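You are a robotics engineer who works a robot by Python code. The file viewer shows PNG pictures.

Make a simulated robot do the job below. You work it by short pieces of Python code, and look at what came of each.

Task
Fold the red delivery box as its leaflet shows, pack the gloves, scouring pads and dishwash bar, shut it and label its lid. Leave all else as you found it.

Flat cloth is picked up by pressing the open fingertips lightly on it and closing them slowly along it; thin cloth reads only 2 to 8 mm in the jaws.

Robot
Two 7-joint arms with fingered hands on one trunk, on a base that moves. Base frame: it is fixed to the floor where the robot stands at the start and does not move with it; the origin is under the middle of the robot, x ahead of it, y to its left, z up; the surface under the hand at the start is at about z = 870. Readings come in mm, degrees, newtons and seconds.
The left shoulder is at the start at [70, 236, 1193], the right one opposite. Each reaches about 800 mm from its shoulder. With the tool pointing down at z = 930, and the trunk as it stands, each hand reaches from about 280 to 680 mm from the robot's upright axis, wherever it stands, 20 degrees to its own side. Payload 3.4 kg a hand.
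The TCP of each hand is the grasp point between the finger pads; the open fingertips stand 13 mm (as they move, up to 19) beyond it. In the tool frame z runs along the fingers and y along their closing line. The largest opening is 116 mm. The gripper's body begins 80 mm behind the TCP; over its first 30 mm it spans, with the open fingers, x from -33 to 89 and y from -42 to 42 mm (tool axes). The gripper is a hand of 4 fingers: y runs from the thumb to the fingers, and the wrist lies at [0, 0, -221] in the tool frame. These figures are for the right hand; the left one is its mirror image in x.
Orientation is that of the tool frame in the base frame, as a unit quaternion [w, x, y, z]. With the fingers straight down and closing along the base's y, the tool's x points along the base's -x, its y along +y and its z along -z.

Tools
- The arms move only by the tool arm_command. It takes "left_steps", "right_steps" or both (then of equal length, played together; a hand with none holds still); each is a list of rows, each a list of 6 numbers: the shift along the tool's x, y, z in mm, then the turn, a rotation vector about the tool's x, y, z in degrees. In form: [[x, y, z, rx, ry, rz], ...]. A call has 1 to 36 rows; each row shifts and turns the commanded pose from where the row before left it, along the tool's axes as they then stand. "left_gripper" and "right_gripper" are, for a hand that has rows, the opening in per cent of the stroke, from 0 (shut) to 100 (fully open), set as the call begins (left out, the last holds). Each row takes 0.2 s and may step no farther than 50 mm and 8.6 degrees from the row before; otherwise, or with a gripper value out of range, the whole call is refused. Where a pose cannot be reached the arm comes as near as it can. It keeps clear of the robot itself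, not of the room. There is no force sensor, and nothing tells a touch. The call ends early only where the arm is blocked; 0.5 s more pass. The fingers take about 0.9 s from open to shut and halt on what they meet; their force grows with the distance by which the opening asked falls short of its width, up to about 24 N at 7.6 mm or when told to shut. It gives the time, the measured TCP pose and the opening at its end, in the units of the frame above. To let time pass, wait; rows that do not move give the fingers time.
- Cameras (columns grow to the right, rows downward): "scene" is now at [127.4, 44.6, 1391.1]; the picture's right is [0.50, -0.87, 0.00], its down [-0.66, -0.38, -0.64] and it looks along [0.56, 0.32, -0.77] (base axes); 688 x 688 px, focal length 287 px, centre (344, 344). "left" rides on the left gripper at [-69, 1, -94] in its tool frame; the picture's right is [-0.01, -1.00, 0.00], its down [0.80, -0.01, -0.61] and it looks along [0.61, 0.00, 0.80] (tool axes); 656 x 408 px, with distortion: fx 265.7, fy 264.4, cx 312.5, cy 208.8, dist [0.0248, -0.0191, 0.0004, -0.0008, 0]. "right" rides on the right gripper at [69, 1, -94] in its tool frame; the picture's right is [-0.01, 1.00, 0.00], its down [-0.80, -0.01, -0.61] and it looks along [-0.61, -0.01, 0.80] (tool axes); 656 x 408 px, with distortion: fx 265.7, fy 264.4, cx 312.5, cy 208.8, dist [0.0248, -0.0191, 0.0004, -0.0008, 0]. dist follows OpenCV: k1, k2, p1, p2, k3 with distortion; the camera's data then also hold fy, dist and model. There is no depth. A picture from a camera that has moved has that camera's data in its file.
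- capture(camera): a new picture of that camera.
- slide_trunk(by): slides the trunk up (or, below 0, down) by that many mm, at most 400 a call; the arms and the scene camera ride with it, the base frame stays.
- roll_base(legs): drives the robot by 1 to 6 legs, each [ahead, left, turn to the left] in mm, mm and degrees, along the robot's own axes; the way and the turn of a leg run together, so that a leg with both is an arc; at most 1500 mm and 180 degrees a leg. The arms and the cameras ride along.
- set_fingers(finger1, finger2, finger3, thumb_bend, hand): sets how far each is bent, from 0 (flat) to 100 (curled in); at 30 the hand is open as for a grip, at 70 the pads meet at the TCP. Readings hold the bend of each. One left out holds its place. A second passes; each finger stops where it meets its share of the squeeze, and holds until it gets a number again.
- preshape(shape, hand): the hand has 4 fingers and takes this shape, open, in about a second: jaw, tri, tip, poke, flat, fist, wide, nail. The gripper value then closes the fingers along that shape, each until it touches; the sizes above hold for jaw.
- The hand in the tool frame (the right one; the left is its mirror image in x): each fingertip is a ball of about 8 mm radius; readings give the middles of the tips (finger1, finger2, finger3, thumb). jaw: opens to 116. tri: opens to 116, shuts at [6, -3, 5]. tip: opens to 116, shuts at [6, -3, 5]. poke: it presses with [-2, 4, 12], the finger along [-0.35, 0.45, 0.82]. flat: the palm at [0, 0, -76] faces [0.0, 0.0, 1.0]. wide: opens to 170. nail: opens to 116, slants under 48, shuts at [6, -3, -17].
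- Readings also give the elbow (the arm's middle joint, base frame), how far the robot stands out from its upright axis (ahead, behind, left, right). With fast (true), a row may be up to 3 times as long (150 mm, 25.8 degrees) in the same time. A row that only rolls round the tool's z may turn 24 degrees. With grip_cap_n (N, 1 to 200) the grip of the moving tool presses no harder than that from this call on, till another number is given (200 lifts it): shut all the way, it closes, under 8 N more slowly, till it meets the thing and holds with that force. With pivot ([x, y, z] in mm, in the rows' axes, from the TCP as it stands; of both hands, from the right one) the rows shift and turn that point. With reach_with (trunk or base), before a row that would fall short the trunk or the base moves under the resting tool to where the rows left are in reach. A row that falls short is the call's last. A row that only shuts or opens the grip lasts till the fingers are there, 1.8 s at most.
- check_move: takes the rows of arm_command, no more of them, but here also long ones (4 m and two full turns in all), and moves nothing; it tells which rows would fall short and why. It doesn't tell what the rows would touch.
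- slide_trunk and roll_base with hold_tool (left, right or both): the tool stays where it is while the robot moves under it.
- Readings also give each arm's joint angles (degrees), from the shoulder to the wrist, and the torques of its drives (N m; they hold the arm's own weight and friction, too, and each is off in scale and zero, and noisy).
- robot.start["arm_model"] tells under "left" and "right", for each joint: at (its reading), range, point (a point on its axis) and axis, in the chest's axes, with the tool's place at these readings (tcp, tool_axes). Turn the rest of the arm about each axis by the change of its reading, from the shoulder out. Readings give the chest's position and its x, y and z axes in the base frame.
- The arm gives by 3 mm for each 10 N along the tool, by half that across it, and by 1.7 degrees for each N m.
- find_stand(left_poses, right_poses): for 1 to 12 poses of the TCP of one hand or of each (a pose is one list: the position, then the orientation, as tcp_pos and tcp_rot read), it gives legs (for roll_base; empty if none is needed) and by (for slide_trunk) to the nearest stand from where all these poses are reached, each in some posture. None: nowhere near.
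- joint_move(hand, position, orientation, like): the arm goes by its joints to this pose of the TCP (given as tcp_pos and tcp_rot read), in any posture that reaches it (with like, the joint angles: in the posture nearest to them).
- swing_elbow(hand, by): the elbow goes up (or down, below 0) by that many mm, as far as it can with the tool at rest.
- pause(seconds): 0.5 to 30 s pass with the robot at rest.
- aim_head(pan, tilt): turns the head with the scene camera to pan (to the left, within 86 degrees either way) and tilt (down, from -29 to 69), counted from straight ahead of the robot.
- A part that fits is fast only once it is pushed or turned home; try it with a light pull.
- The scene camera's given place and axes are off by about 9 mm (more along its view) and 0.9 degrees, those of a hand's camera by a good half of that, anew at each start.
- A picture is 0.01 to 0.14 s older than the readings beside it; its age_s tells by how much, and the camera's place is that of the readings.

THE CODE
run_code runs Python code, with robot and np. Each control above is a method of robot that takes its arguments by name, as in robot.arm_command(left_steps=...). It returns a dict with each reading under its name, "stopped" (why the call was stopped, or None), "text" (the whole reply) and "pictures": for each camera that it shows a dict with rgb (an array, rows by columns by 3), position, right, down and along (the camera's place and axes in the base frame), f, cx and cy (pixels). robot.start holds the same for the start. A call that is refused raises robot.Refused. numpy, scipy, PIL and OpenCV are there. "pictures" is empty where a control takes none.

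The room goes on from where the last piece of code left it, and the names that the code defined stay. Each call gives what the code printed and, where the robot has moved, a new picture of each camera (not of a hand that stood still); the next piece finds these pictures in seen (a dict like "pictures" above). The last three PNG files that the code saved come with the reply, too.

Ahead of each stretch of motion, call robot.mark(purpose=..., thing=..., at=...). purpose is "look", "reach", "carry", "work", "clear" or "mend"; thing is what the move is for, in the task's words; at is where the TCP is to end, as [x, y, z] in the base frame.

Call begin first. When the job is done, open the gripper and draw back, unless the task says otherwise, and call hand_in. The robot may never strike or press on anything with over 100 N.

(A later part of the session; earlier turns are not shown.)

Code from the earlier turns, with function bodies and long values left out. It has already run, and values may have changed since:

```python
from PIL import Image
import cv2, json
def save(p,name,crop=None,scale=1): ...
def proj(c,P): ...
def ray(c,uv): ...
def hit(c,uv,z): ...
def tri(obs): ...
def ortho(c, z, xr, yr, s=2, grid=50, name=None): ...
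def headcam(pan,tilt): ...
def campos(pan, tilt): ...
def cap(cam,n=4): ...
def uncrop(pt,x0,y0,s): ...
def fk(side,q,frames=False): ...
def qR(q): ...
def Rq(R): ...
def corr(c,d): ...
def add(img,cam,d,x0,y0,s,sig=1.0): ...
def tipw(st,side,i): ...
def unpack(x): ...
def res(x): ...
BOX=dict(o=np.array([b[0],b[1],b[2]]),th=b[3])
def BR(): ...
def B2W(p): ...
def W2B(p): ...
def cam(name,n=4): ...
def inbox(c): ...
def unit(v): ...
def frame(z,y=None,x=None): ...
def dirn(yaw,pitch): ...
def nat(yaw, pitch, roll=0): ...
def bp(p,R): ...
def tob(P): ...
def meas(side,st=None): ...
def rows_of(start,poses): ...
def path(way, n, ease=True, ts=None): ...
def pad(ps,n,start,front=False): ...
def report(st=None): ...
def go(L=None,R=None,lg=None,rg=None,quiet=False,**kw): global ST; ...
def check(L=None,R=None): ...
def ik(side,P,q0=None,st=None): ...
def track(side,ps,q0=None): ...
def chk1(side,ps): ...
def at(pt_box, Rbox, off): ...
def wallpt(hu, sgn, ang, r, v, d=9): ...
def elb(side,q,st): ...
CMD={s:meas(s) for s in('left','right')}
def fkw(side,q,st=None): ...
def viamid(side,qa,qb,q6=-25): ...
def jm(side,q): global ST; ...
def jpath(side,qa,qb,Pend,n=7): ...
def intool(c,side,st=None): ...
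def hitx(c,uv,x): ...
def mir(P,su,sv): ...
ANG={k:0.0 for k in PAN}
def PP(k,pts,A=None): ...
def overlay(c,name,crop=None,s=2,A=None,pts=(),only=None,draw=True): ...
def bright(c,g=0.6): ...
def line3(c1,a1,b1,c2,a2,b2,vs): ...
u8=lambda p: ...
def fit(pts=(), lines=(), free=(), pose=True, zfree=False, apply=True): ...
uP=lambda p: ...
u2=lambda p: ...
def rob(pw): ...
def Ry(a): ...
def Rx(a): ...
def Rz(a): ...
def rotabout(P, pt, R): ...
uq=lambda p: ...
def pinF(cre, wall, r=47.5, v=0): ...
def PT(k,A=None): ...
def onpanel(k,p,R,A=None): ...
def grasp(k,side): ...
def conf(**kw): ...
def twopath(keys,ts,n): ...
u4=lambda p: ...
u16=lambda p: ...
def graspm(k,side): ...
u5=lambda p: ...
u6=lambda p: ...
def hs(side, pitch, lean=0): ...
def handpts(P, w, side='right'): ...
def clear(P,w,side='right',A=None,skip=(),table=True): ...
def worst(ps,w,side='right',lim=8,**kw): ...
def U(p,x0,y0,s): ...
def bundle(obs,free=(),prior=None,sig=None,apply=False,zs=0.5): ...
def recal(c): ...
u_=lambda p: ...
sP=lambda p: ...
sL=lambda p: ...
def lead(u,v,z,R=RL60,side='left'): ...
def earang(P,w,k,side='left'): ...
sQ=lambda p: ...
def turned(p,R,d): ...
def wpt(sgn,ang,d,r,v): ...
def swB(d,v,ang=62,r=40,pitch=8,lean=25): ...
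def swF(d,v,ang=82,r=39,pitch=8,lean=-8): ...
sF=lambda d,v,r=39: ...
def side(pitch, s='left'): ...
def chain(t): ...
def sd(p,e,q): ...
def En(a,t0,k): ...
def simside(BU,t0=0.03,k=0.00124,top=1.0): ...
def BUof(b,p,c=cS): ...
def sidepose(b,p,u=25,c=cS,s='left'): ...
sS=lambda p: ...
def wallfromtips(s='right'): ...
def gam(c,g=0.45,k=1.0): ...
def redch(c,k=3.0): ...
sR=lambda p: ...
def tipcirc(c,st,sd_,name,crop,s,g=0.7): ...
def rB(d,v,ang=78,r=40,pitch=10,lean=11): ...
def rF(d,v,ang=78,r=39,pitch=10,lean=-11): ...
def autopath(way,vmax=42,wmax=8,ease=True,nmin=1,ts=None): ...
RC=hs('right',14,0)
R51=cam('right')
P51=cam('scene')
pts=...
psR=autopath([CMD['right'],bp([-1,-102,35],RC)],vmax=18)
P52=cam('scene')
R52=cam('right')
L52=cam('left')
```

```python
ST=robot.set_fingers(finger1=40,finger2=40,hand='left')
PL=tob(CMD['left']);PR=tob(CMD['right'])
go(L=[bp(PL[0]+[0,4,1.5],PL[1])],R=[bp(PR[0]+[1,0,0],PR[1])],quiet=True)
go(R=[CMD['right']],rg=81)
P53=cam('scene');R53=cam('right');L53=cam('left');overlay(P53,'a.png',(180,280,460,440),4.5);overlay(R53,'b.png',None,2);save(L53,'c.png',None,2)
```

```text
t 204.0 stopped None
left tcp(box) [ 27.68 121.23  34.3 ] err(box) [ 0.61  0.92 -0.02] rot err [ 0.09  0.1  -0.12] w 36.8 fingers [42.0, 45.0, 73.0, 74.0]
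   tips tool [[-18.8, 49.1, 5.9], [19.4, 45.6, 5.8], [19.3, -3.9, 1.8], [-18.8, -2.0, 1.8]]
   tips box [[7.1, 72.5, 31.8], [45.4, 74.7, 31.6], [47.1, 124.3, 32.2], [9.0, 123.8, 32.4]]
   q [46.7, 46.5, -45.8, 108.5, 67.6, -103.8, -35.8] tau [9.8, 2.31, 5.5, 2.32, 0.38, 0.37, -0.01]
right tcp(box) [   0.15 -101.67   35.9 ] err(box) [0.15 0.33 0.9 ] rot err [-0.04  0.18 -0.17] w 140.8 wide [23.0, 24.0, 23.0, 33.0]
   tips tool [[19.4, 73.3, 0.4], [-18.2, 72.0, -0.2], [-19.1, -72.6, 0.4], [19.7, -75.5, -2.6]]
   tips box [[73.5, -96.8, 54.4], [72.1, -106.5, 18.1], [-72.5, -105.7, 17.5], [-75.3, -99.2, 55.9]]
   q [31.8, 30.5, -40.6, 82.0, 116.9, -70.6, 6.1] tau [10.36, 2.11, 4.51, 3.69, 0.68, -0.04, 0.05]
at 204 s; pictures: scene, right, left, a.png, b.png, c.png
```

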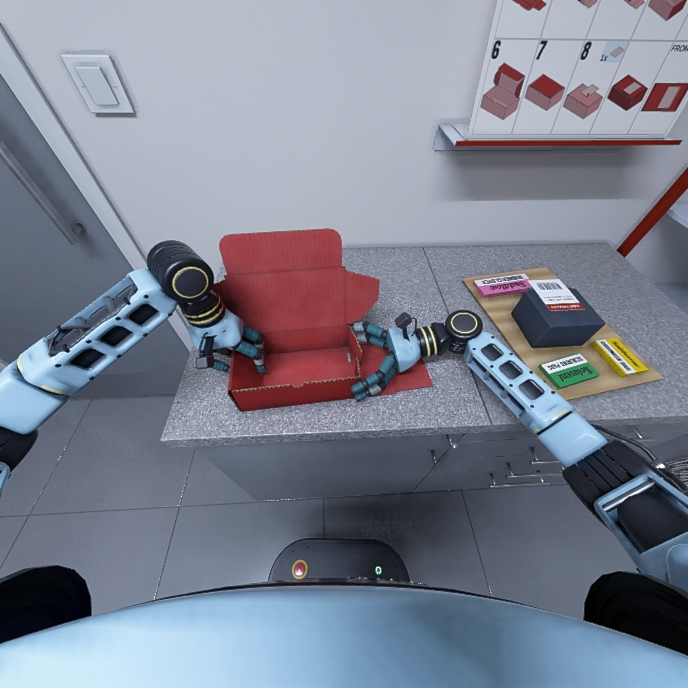

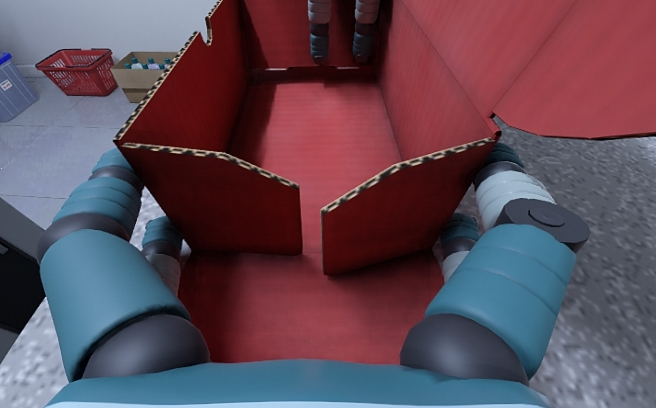

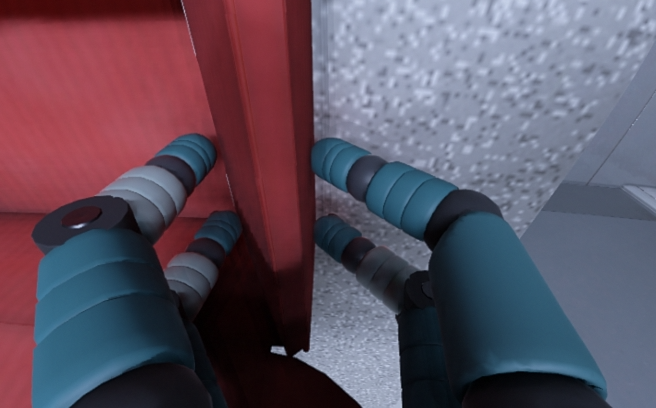

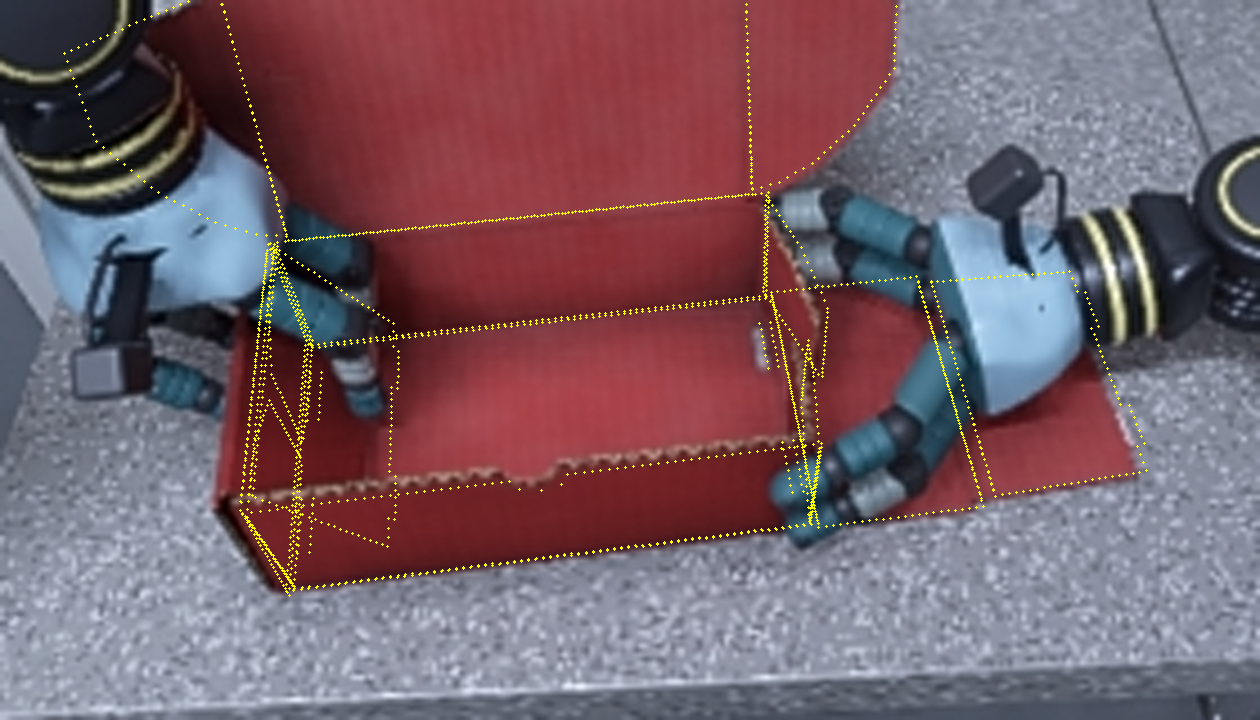

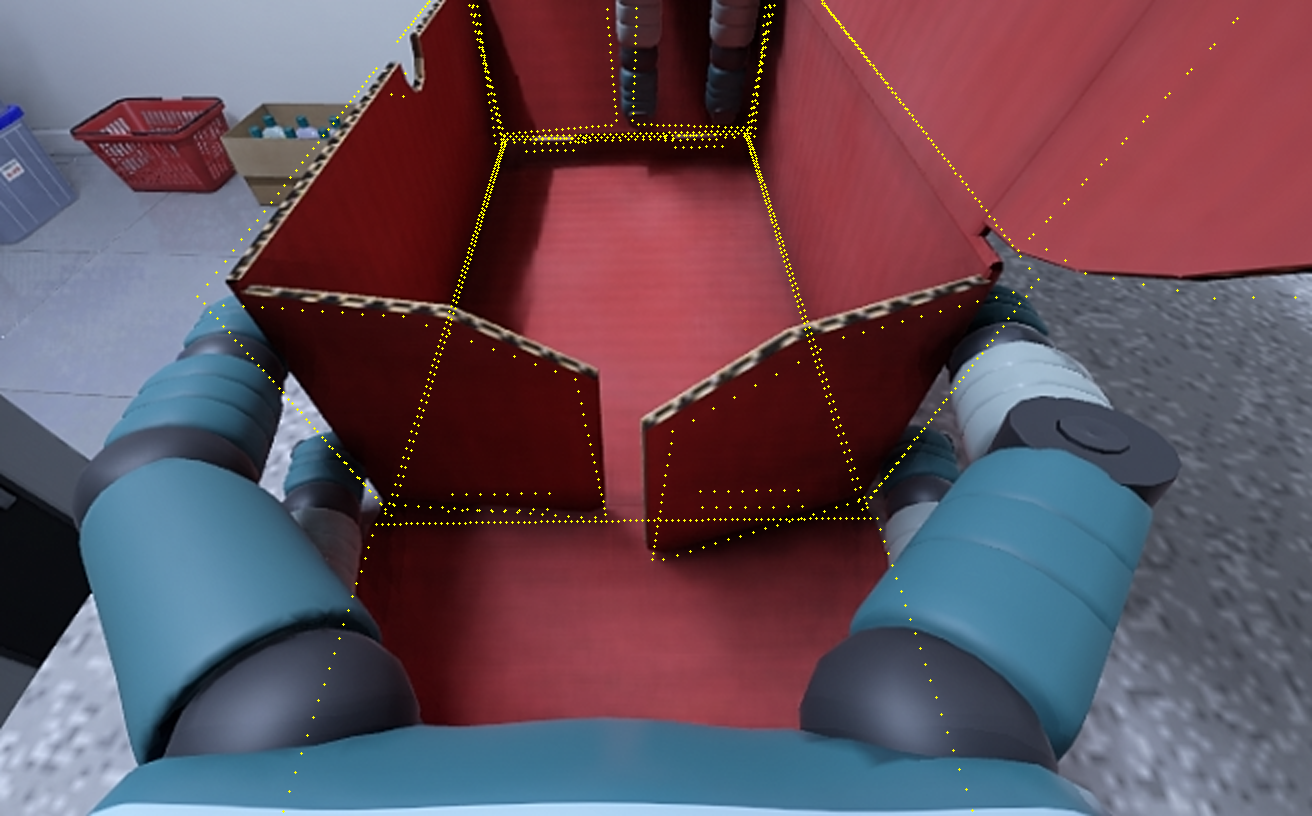

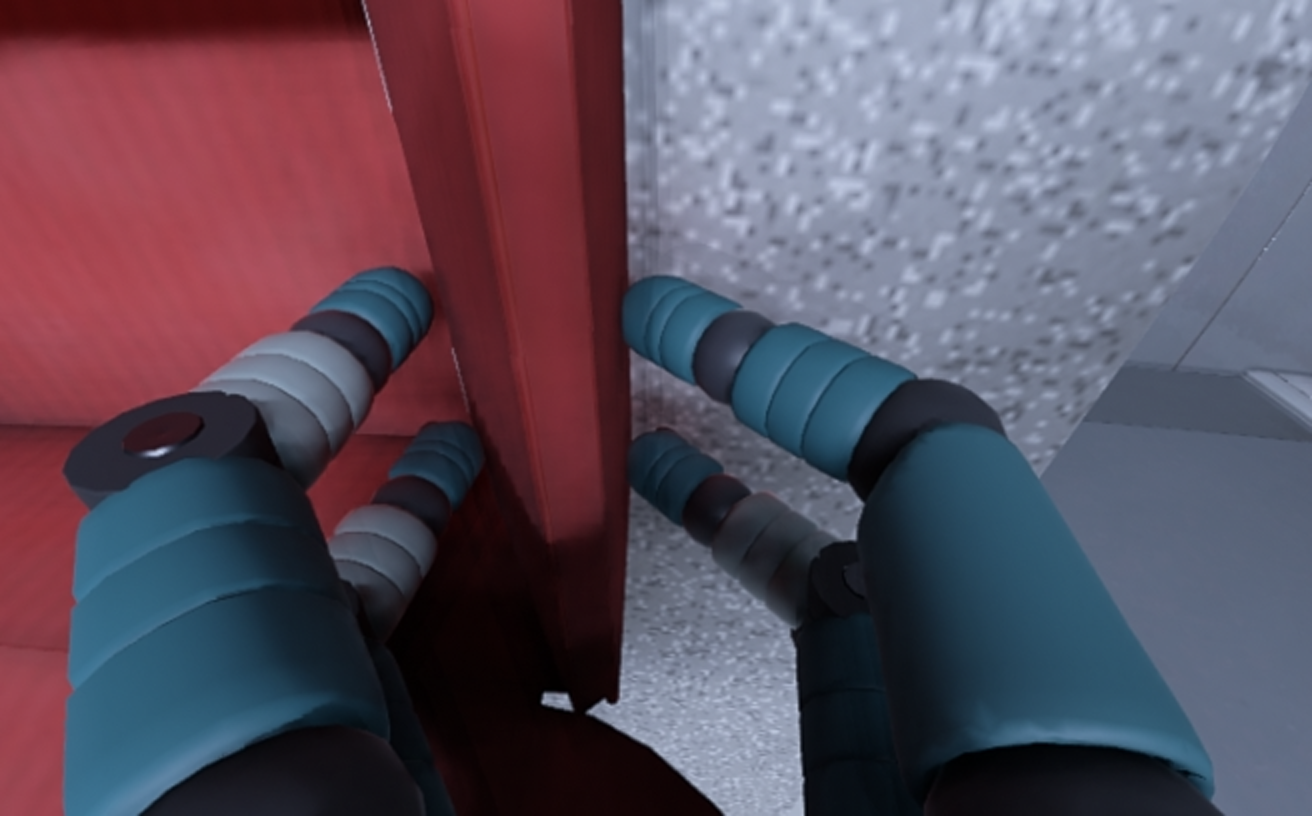

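```python
robot.mark(purpose='work',thing='left inner wall of the red delivery box',at=CMD['left'][0].tolist())
ST=robot.set_fingers(finger1=72,finger2=72,hand='left');report()
P54=cam('scene');R54=cam('right');L54=cam('left');save(P54,'a.png',(180,280,460,440),4.5);save(gam(R54,0.6,1.5),'b.png',(220,0,420,110),6);save(L54,'c.png',None,2)
```

```text
t 205.4 stopped None
left tcp(box) [ 27.79 121.04  34.2 ] err(box) [ 0.73  0.73 -0.12] rot err [ 0.1  -0.01  0.  ] w 8.5 fingers [61.0, 56.0, 72.0, 73.0]
   tips tool [[-19.4, 21.1, 4.8], [18.7, 28.7, 6.1], [19.3, -3.9, 1.8], [-18.8, -3.2, 3.0]]
   tips box [[7.7, 100.3, 30.8], [45.5, 91.4, 30.1], [47.2, 124.1, 32.1], [9.1, 124.7, 31.0]]
   q [46.7, 46.5, -45.8, 108.5, 67.5, -103.8, -35.7] tau [9.22, 2.47, 5.5, 2.68, 0.36, 0.26, -0.06]
right tcp(box) [   0.23 -101.46   35.8 ] err(box) [0.23 0.54 0.8 ] rot err [-0.04  0.18 -0.17] w 137.8 wide [24.0, 25.0, 24.0, 32.0]
   tips tool [[18.2, 71.3, 0.1], [-19.6, 71.1, 1.8], [-19.5, -72.1, -0.1], [18.7, -73.8, -0.8]]
   tips box [[71.6, -97.2, 53.2], [71.3, -104.7, 16.1], [-71.9, -106.1, 17.1], [-73.5, -97.5, 54.4]]
   q [31.8, 30.5, -40.6, 82.0, 116.9, -70.5, 6.2] tau [9.49, 2.19, 4.52, 3.98, 0.67, 0.02, 0.0]
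at 205 s; pictures: scene, left, a.png, b.png, c.png
```

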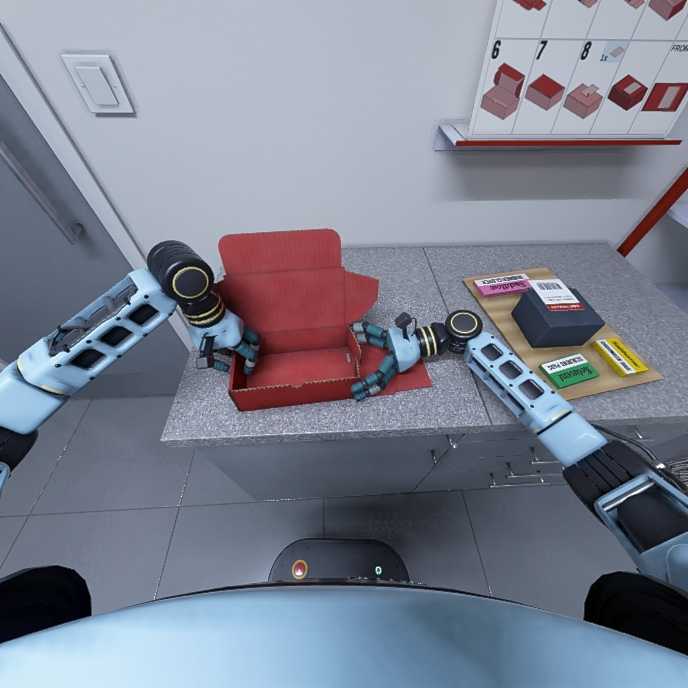

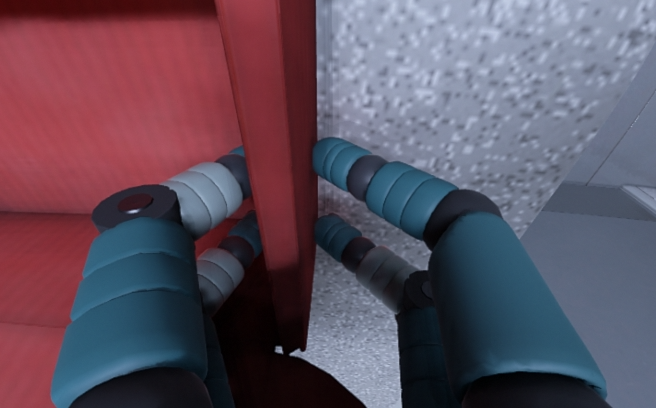

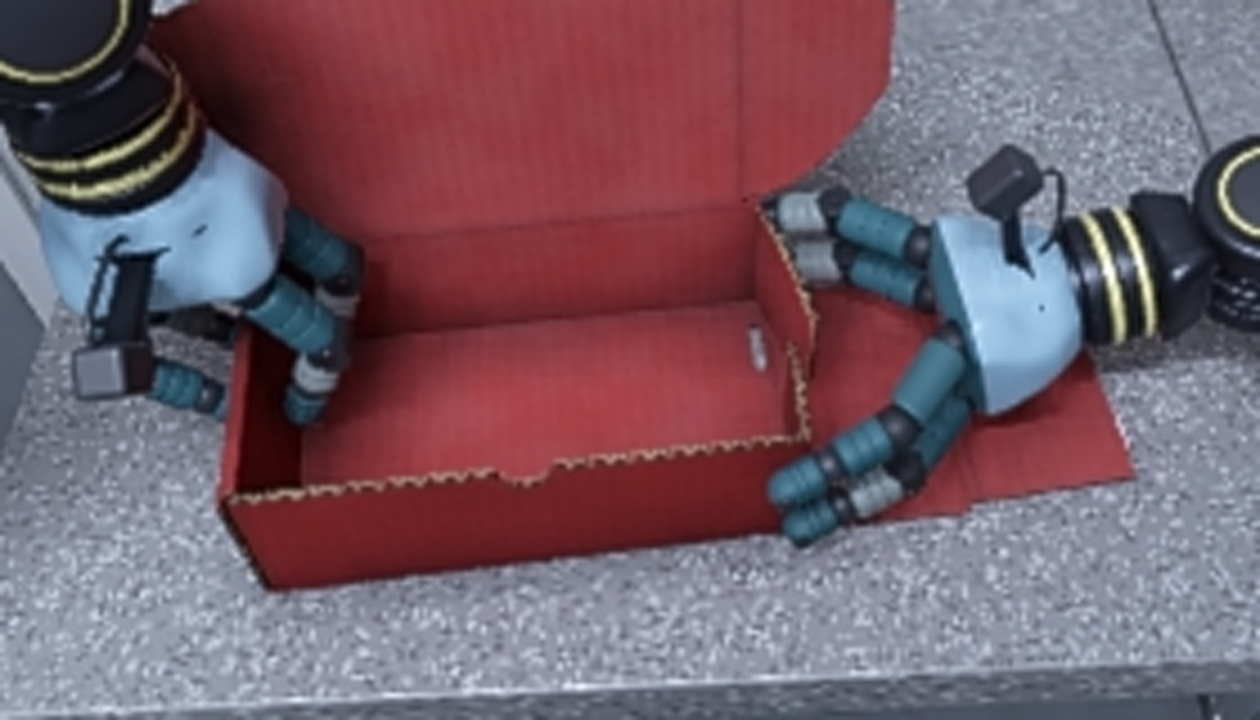

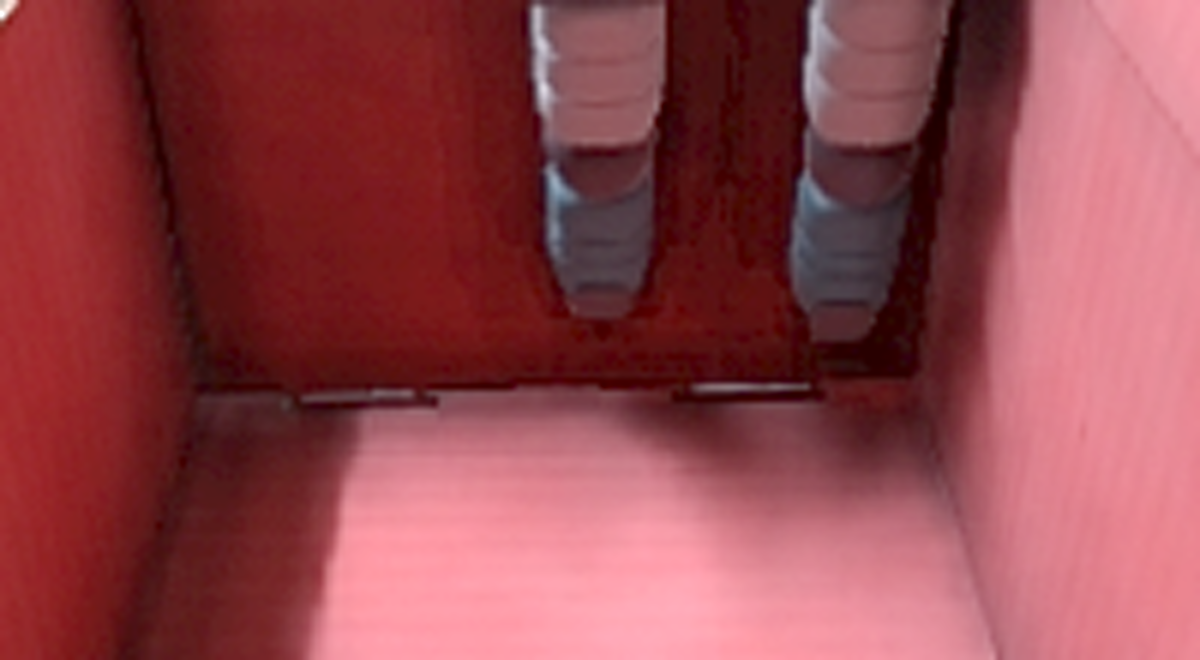

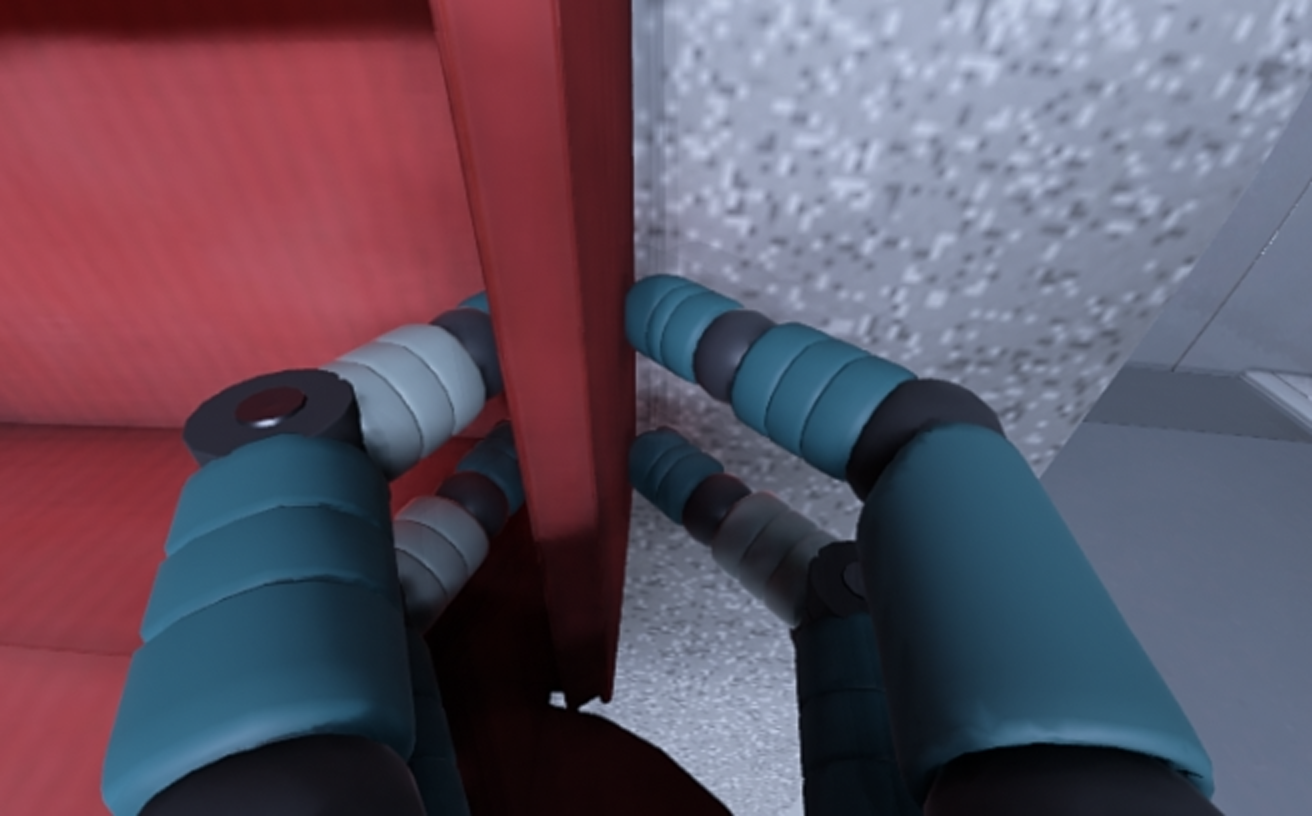

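```python
ST=robot.set_fingers(finger2=72,hand='left');print(ST['left_fingertips'])
PL=tob(CMD['left'])
go(L=[bp(PL[0]+[0,0,-k],PL[1]) for k in(4,8,11)])
R55=cam('right');L55=cam('left');save(gam(R55,0.6,1.5),'b.png',(220,0,420,110),6);save(L55,'c.png',None,2)
```

```text
[[-18.8, 18.4, 4.0], [19.0, 16.7, 6.6], [18.8, -5.0, 3.1], [-18.8, -4.3, 3.0]]
t 208.0 stopped None
left tcp(box) [ 27.72 119.53  27.8 ] err(box) [ 0.66 -0.79  4.48] rot err [-0.02 -0.13 -0.23] w 6.4 fingers [64.0, 64.0, 72.0, 73.0]
   tips tool [[-18.8, 18.4, 4.0], [19.0, 16.7, 6.6], [18.8, -5.0, 3.1], [-18.8, -4.3, 3.0]]
   tips box [[8.2, 101.6, 25.1], [46.1, 101.7, 22.4], [46.7, 123.6, 24.4], [9.1, 124.3, 24.5]]
   q [45.9, 46.6, -46.1, 108.2, 66.8, -102.6, -36.3] tau [5.06, 3.36, 2.12, 0.5, -0.06, -0.07, 0.02]
right tcp(box) [  -0.22 -102.1    34.9 ] err(box) [-0.22 -0.1  -0.1 ] rot err [-0.04  0.18 -0.17] w 137.9 wide [18.0, 19.0, 19.0, 31.0]
   tips tool [[19.4, 76.2, -1.9], [-19.3, 77.0, -1.8], [-18.3, -76.0, -1.6], [19.3, -76.7, -2.1]]
   tips box [[76.1, -99.5, 53.9], [76.7, -108.8, 16.4], [-76.3, -107.9, 17.8], [-76.8, -99.2, 54.4]]
   q [31.9, 30.4, -40.7, 81.8, 116.8, -70.5, 6.0] tau [11.01, 1.91, 4.98, 4.01, 0.83, -0.09, 0.07]
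at 208 s; pictures: scene, left, b.png, c.png
```

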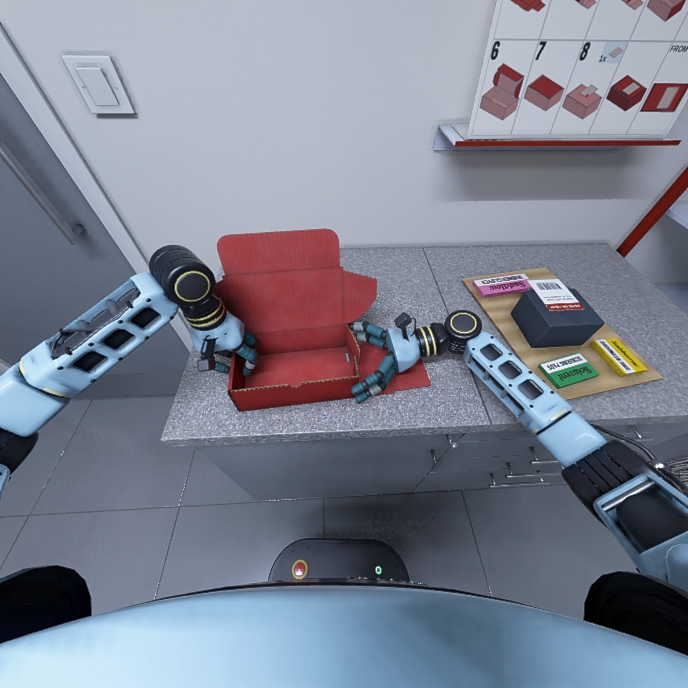

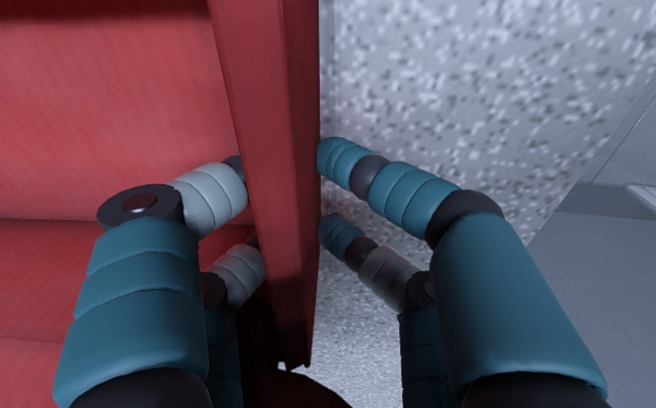

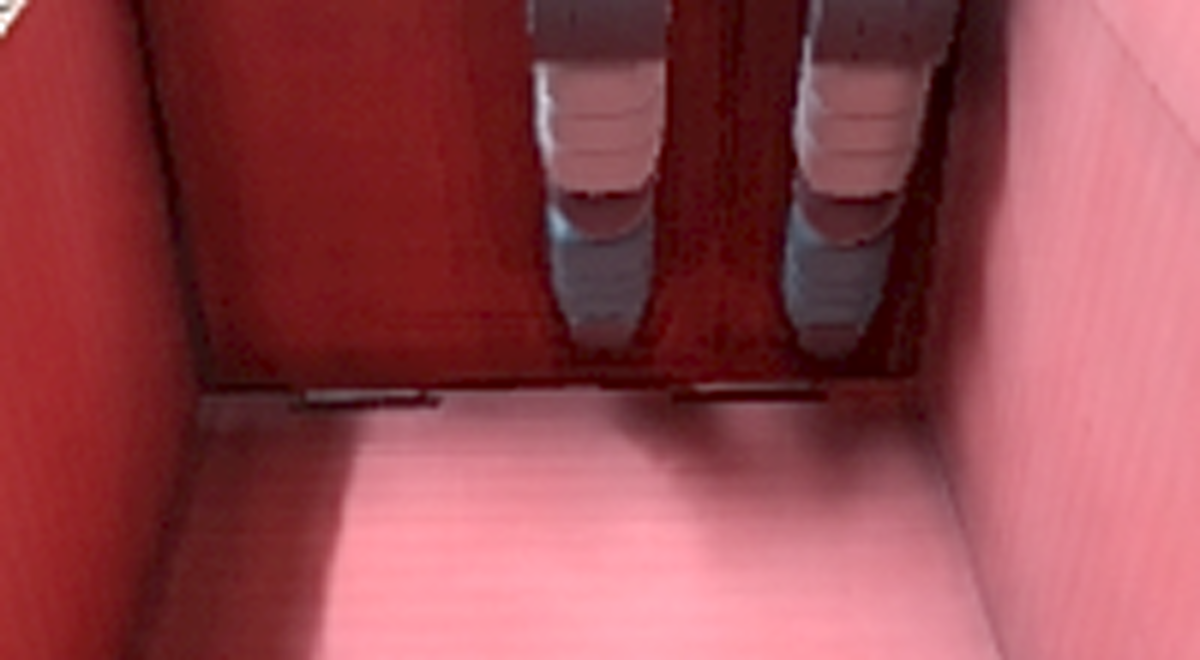

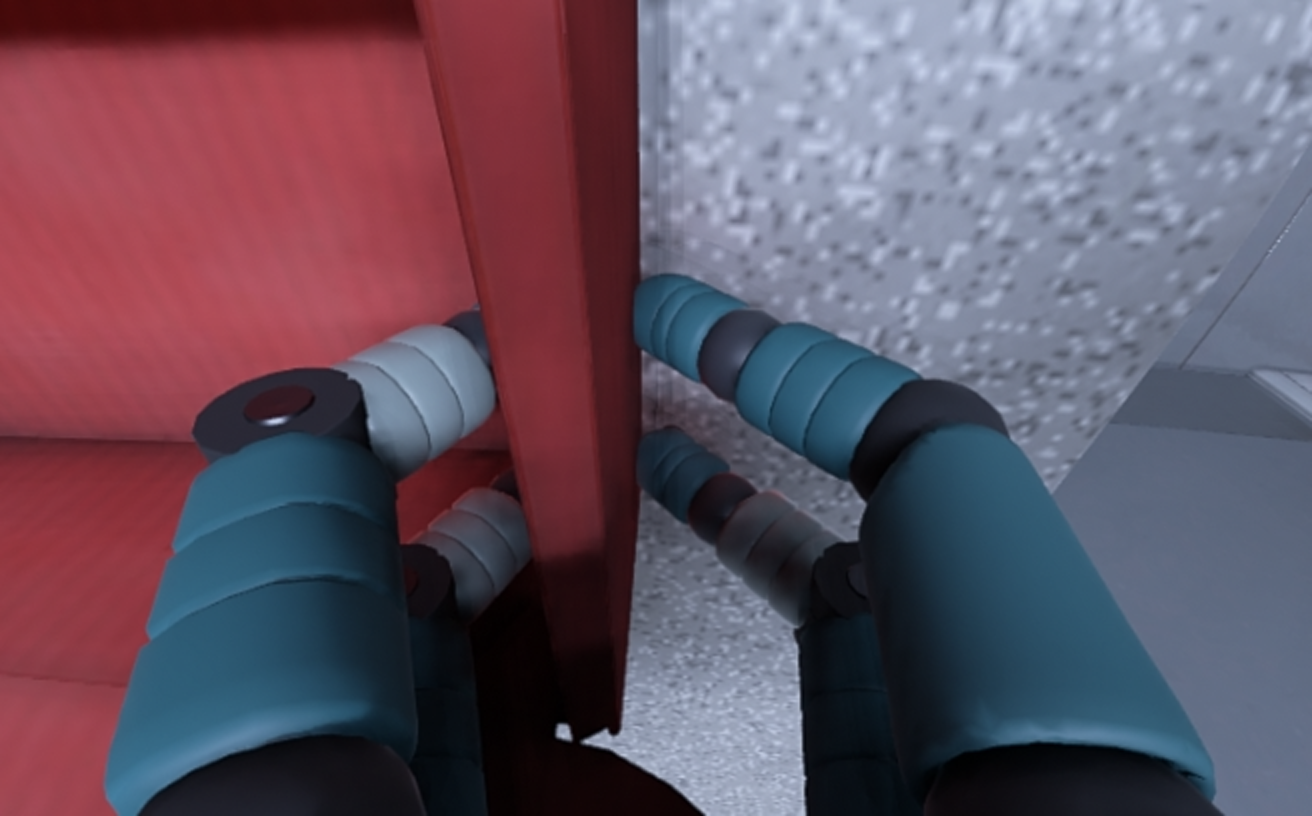

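```python
ST=robot.set_fingers(finger1=58,finger2=58,hand='left');report()
R56=cam('right',8);L56=cam('left');P56=cam('scene',8)
im=np.vstack([cv2.resize(np.uint8(gam(P,0.6,1.5))[52:82,245:385],None,fx=9,fy=9,interpolation=cv2.INTER_CUBIC) for P in(R54,R55,R56)]);Image.fromarray(im).save('a.png')
save(L56,'c.png',None,2);save(gam(P56,0.7,1.2),'b.png',(215,330,295,420),11)
```

```text
t 209.3 stopped None
left tcp(box) [ 27.36 121.4   23.1 ] err(box) [ 0.3   1.09 -0.22] rot err [ 0.09  0.11 -0.  ] w 12.4 fingers [60.0, 57.0, 72.0, 72.0]
   tips tool [[-19.0, 22.6, 4.9], [18.5, 27.0, 6.5], [19.3, -5.8, 2.7], [-18.8, -4.3, 3.0]]
   tips box [[7.6, 99.2, 19.8], [44.9, 93.4, 18.4], [46.8, 126.3, 20.0], [8.7, 126.1, 19.8]]
   q [45.6, 46.6, -46.4, 108.1, 66.6, -102.4, -36.2] tau [9.53, 2.71, 5.29, 2.27, 0.07, 0.02, 0.01]
right tcp(box) [   0.43 -102.64   36.  ] err(box) [ 0.43 -0.64  1.  ] rot err [-0.04  0.18 -0.17] w 139.3 wide [18.0, 19.0, 19.0, 31.0]
   tips tool [[19.4, 76.2, -1.9], [-19.3, 77.0, -1.8], [-18.3, -76.0, -1.6], [19.3, -76.7, -2.1]]
   tips box [[76.7, -100.0, 55.0], [77.4, -109.3, 17.5], [-75.6, -108.4, 18.9], [-76.2, -99.8, 55.5]]
   q [31.8, 30.5, -40.6, 82.1, 116.8, -70.4, 6.2] tau [10.4, 1.94, 5.14, 4.12, 0.91, -0.13, 0.04]
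at 209 s; pictures: scene, left, a.png, c.png, b.png
```

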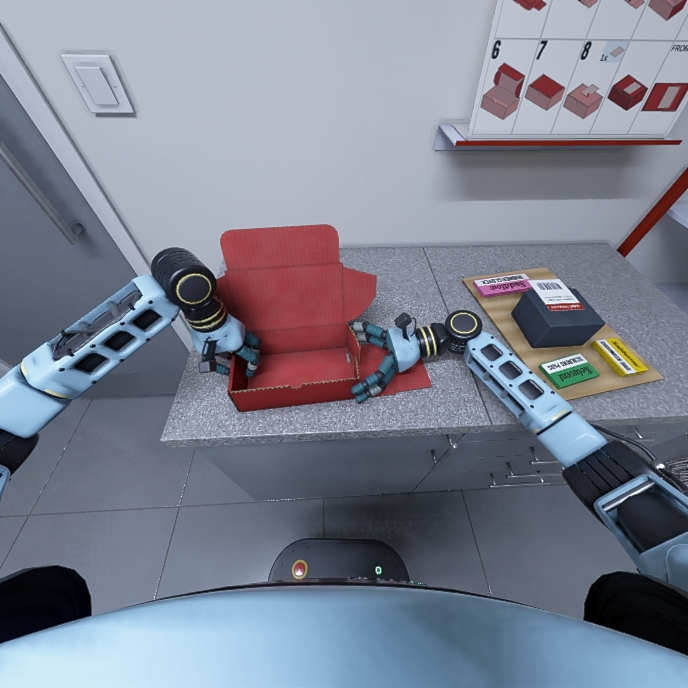

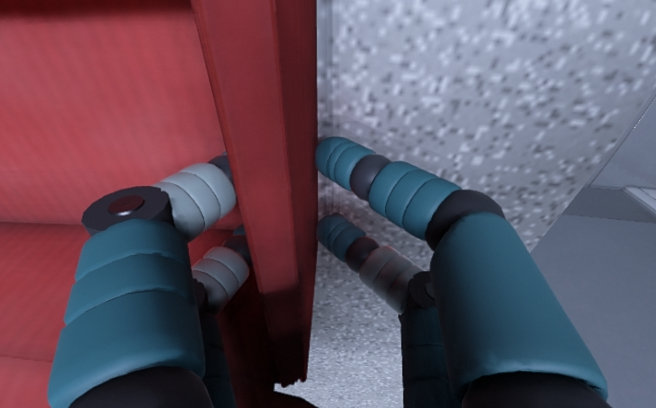

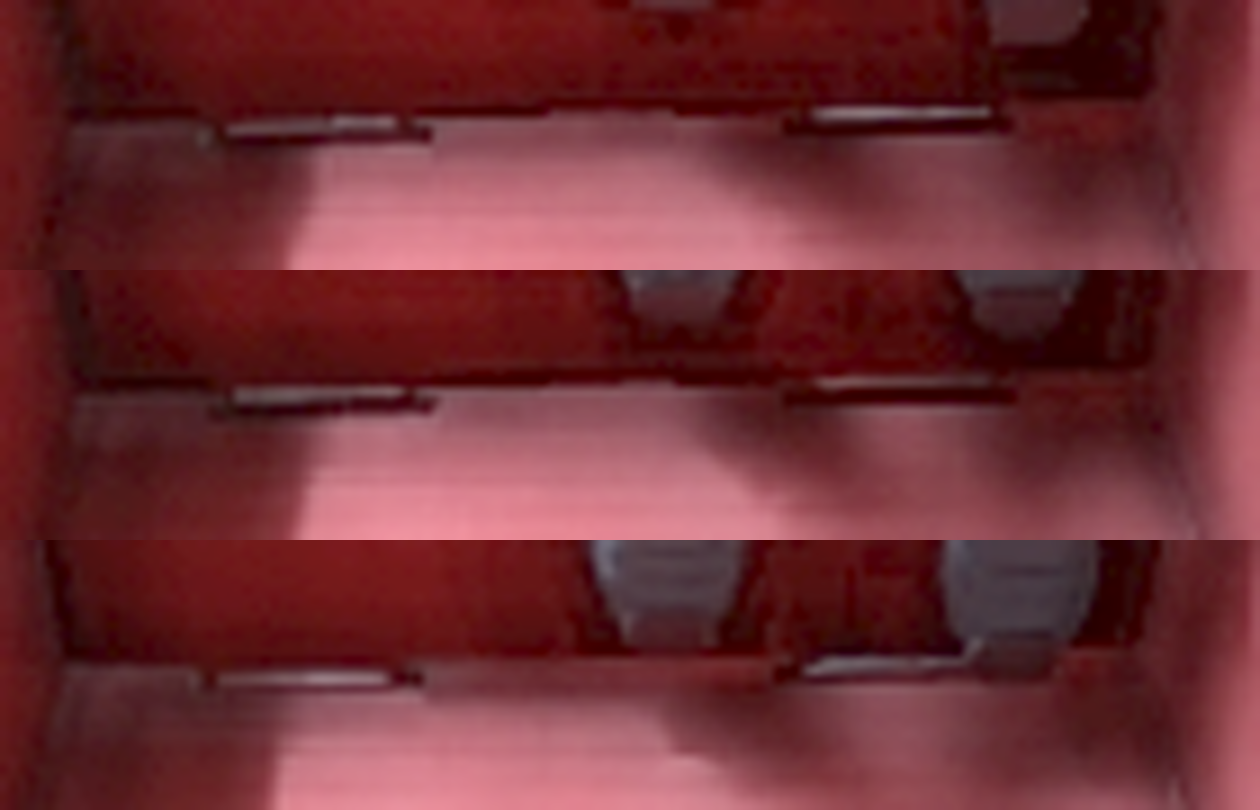

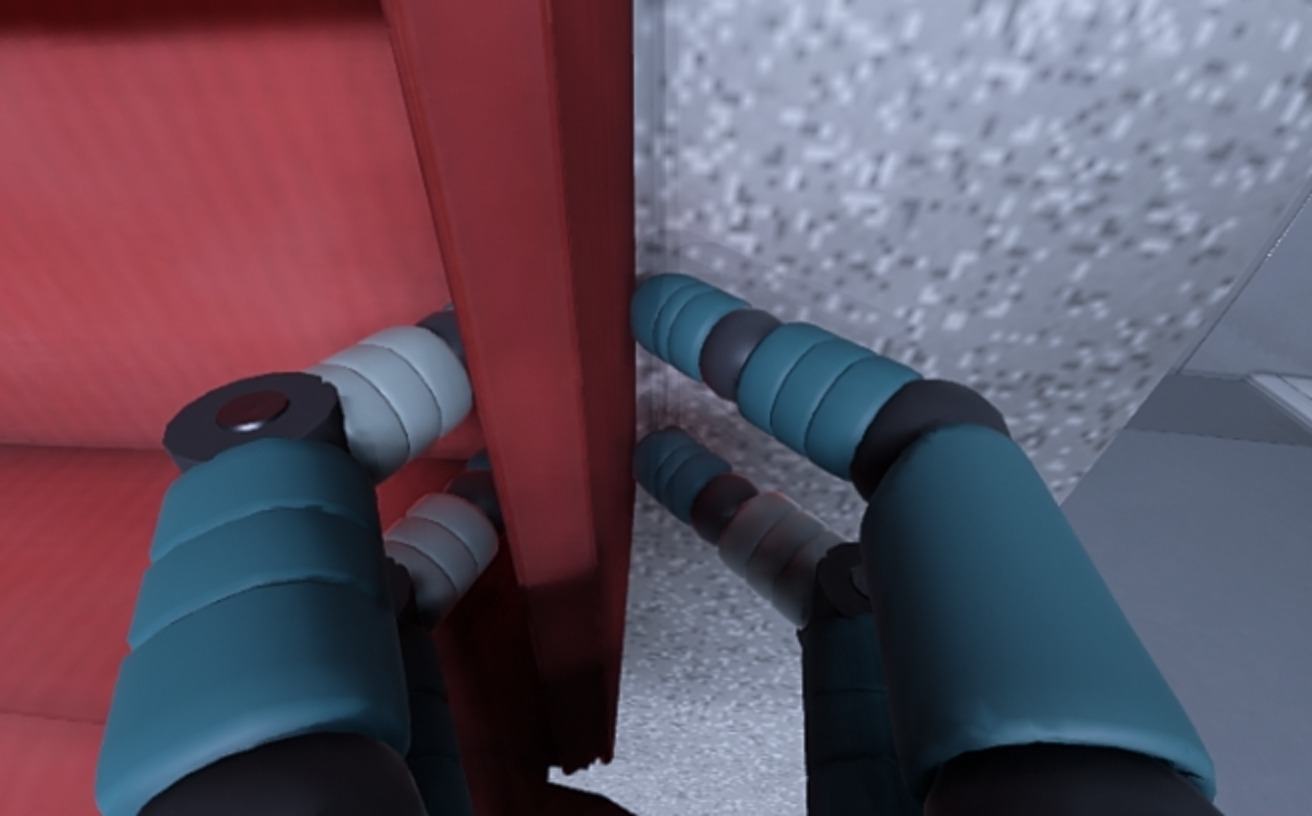

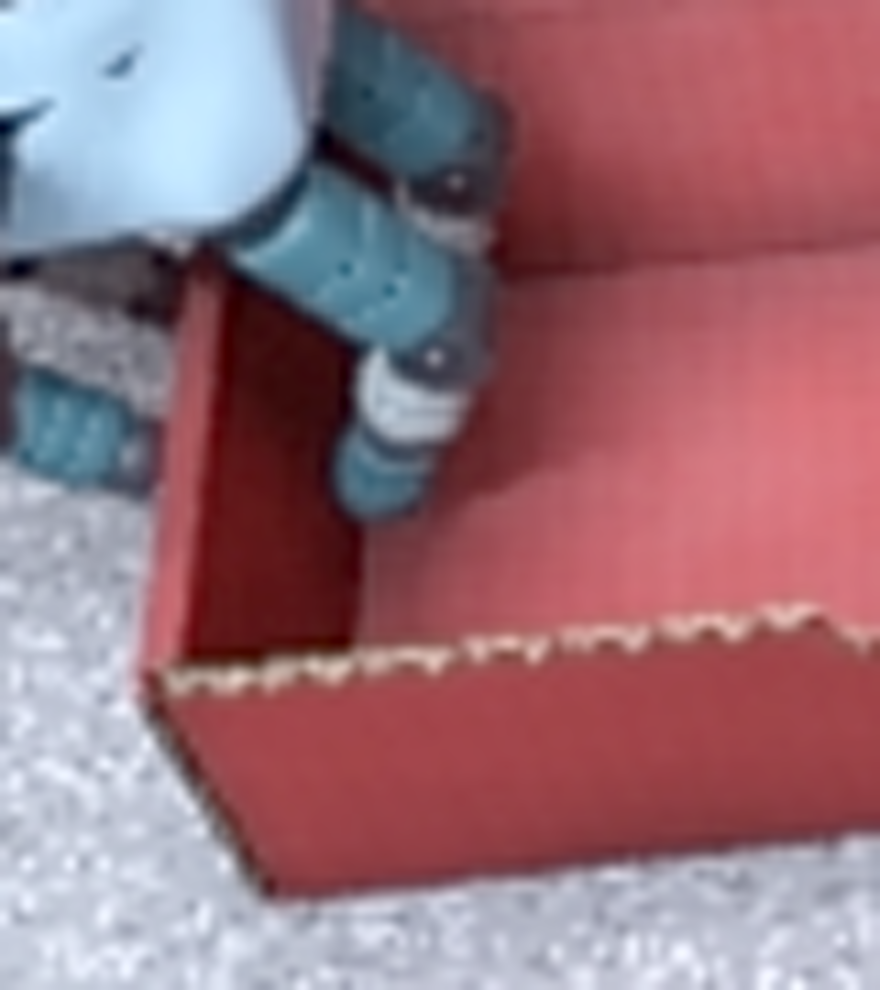

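```python
S0=cam('scene');R0=cam('right');L0=cam('left')
save(gam(S0,0.7,1.0) if False else S0,'a.png',(180,280,460,440),4)
save(R0,'b.png',(200,60,460,300),4)
save(L0,'c.png',None,2)
report()
```

```text
t 209.3 stopped None
left tcp(box) [ 27.36 121.4   23.1 ] err(box) [ 0.3   1.09 -0.22] rot err [ 0.09  0.11 -0.  ] w 12.4 fingers [60.0, 57.0, 72.0, 72.0]
   tips tool [[-19.0, 22.6, 4.9], [18.5, 27.0, 6.5], [19.3, -5.8, 2.7], [-18.8, -4.3, 3.0]]
   tips box [[7.6, 99.2, 19.8], [44.9, 93.4, 18.4], [46.8, 126.3, 20.0], [8.7, 126.1, 19.8]]
   q [45.6, 46.6, -46.4, 108.1, 66.6, -102.4, -36.2] tau [9.53, 2.71, 5.29, 2.27, 0.07, 0.02, 0.01]
right tcp(box) [   0.43 -102.64   36.  ] err(box) [ 0.43 -0.64  1.  ] rot err [-0.04  0.18 -0.17] w 139.3 wide [18.0, 19.0, 19.0, 31.0]
   tips tool [[19.4, 76.2, -1.9], [-19.3, 77.0, -1.8], [-18.3, -76.0, -1.6], [19.3, -76.7, -2.1]]
   tips box [[76.7, -100.0, 55.0], [77.4, -109.3, 17.5], [-75.6, -108.4, 18.9], [-76.2, -99.8, 55.5]]
   q [31.8, 30.5, -40.6, 82.1, 116.8, -70.4, 6.2] tau [10.4, 1.94, 5.14, 4.12, 0.91, -0.13, 0.04]
at 209 s; pictures: a.png, b.png, c.png
```

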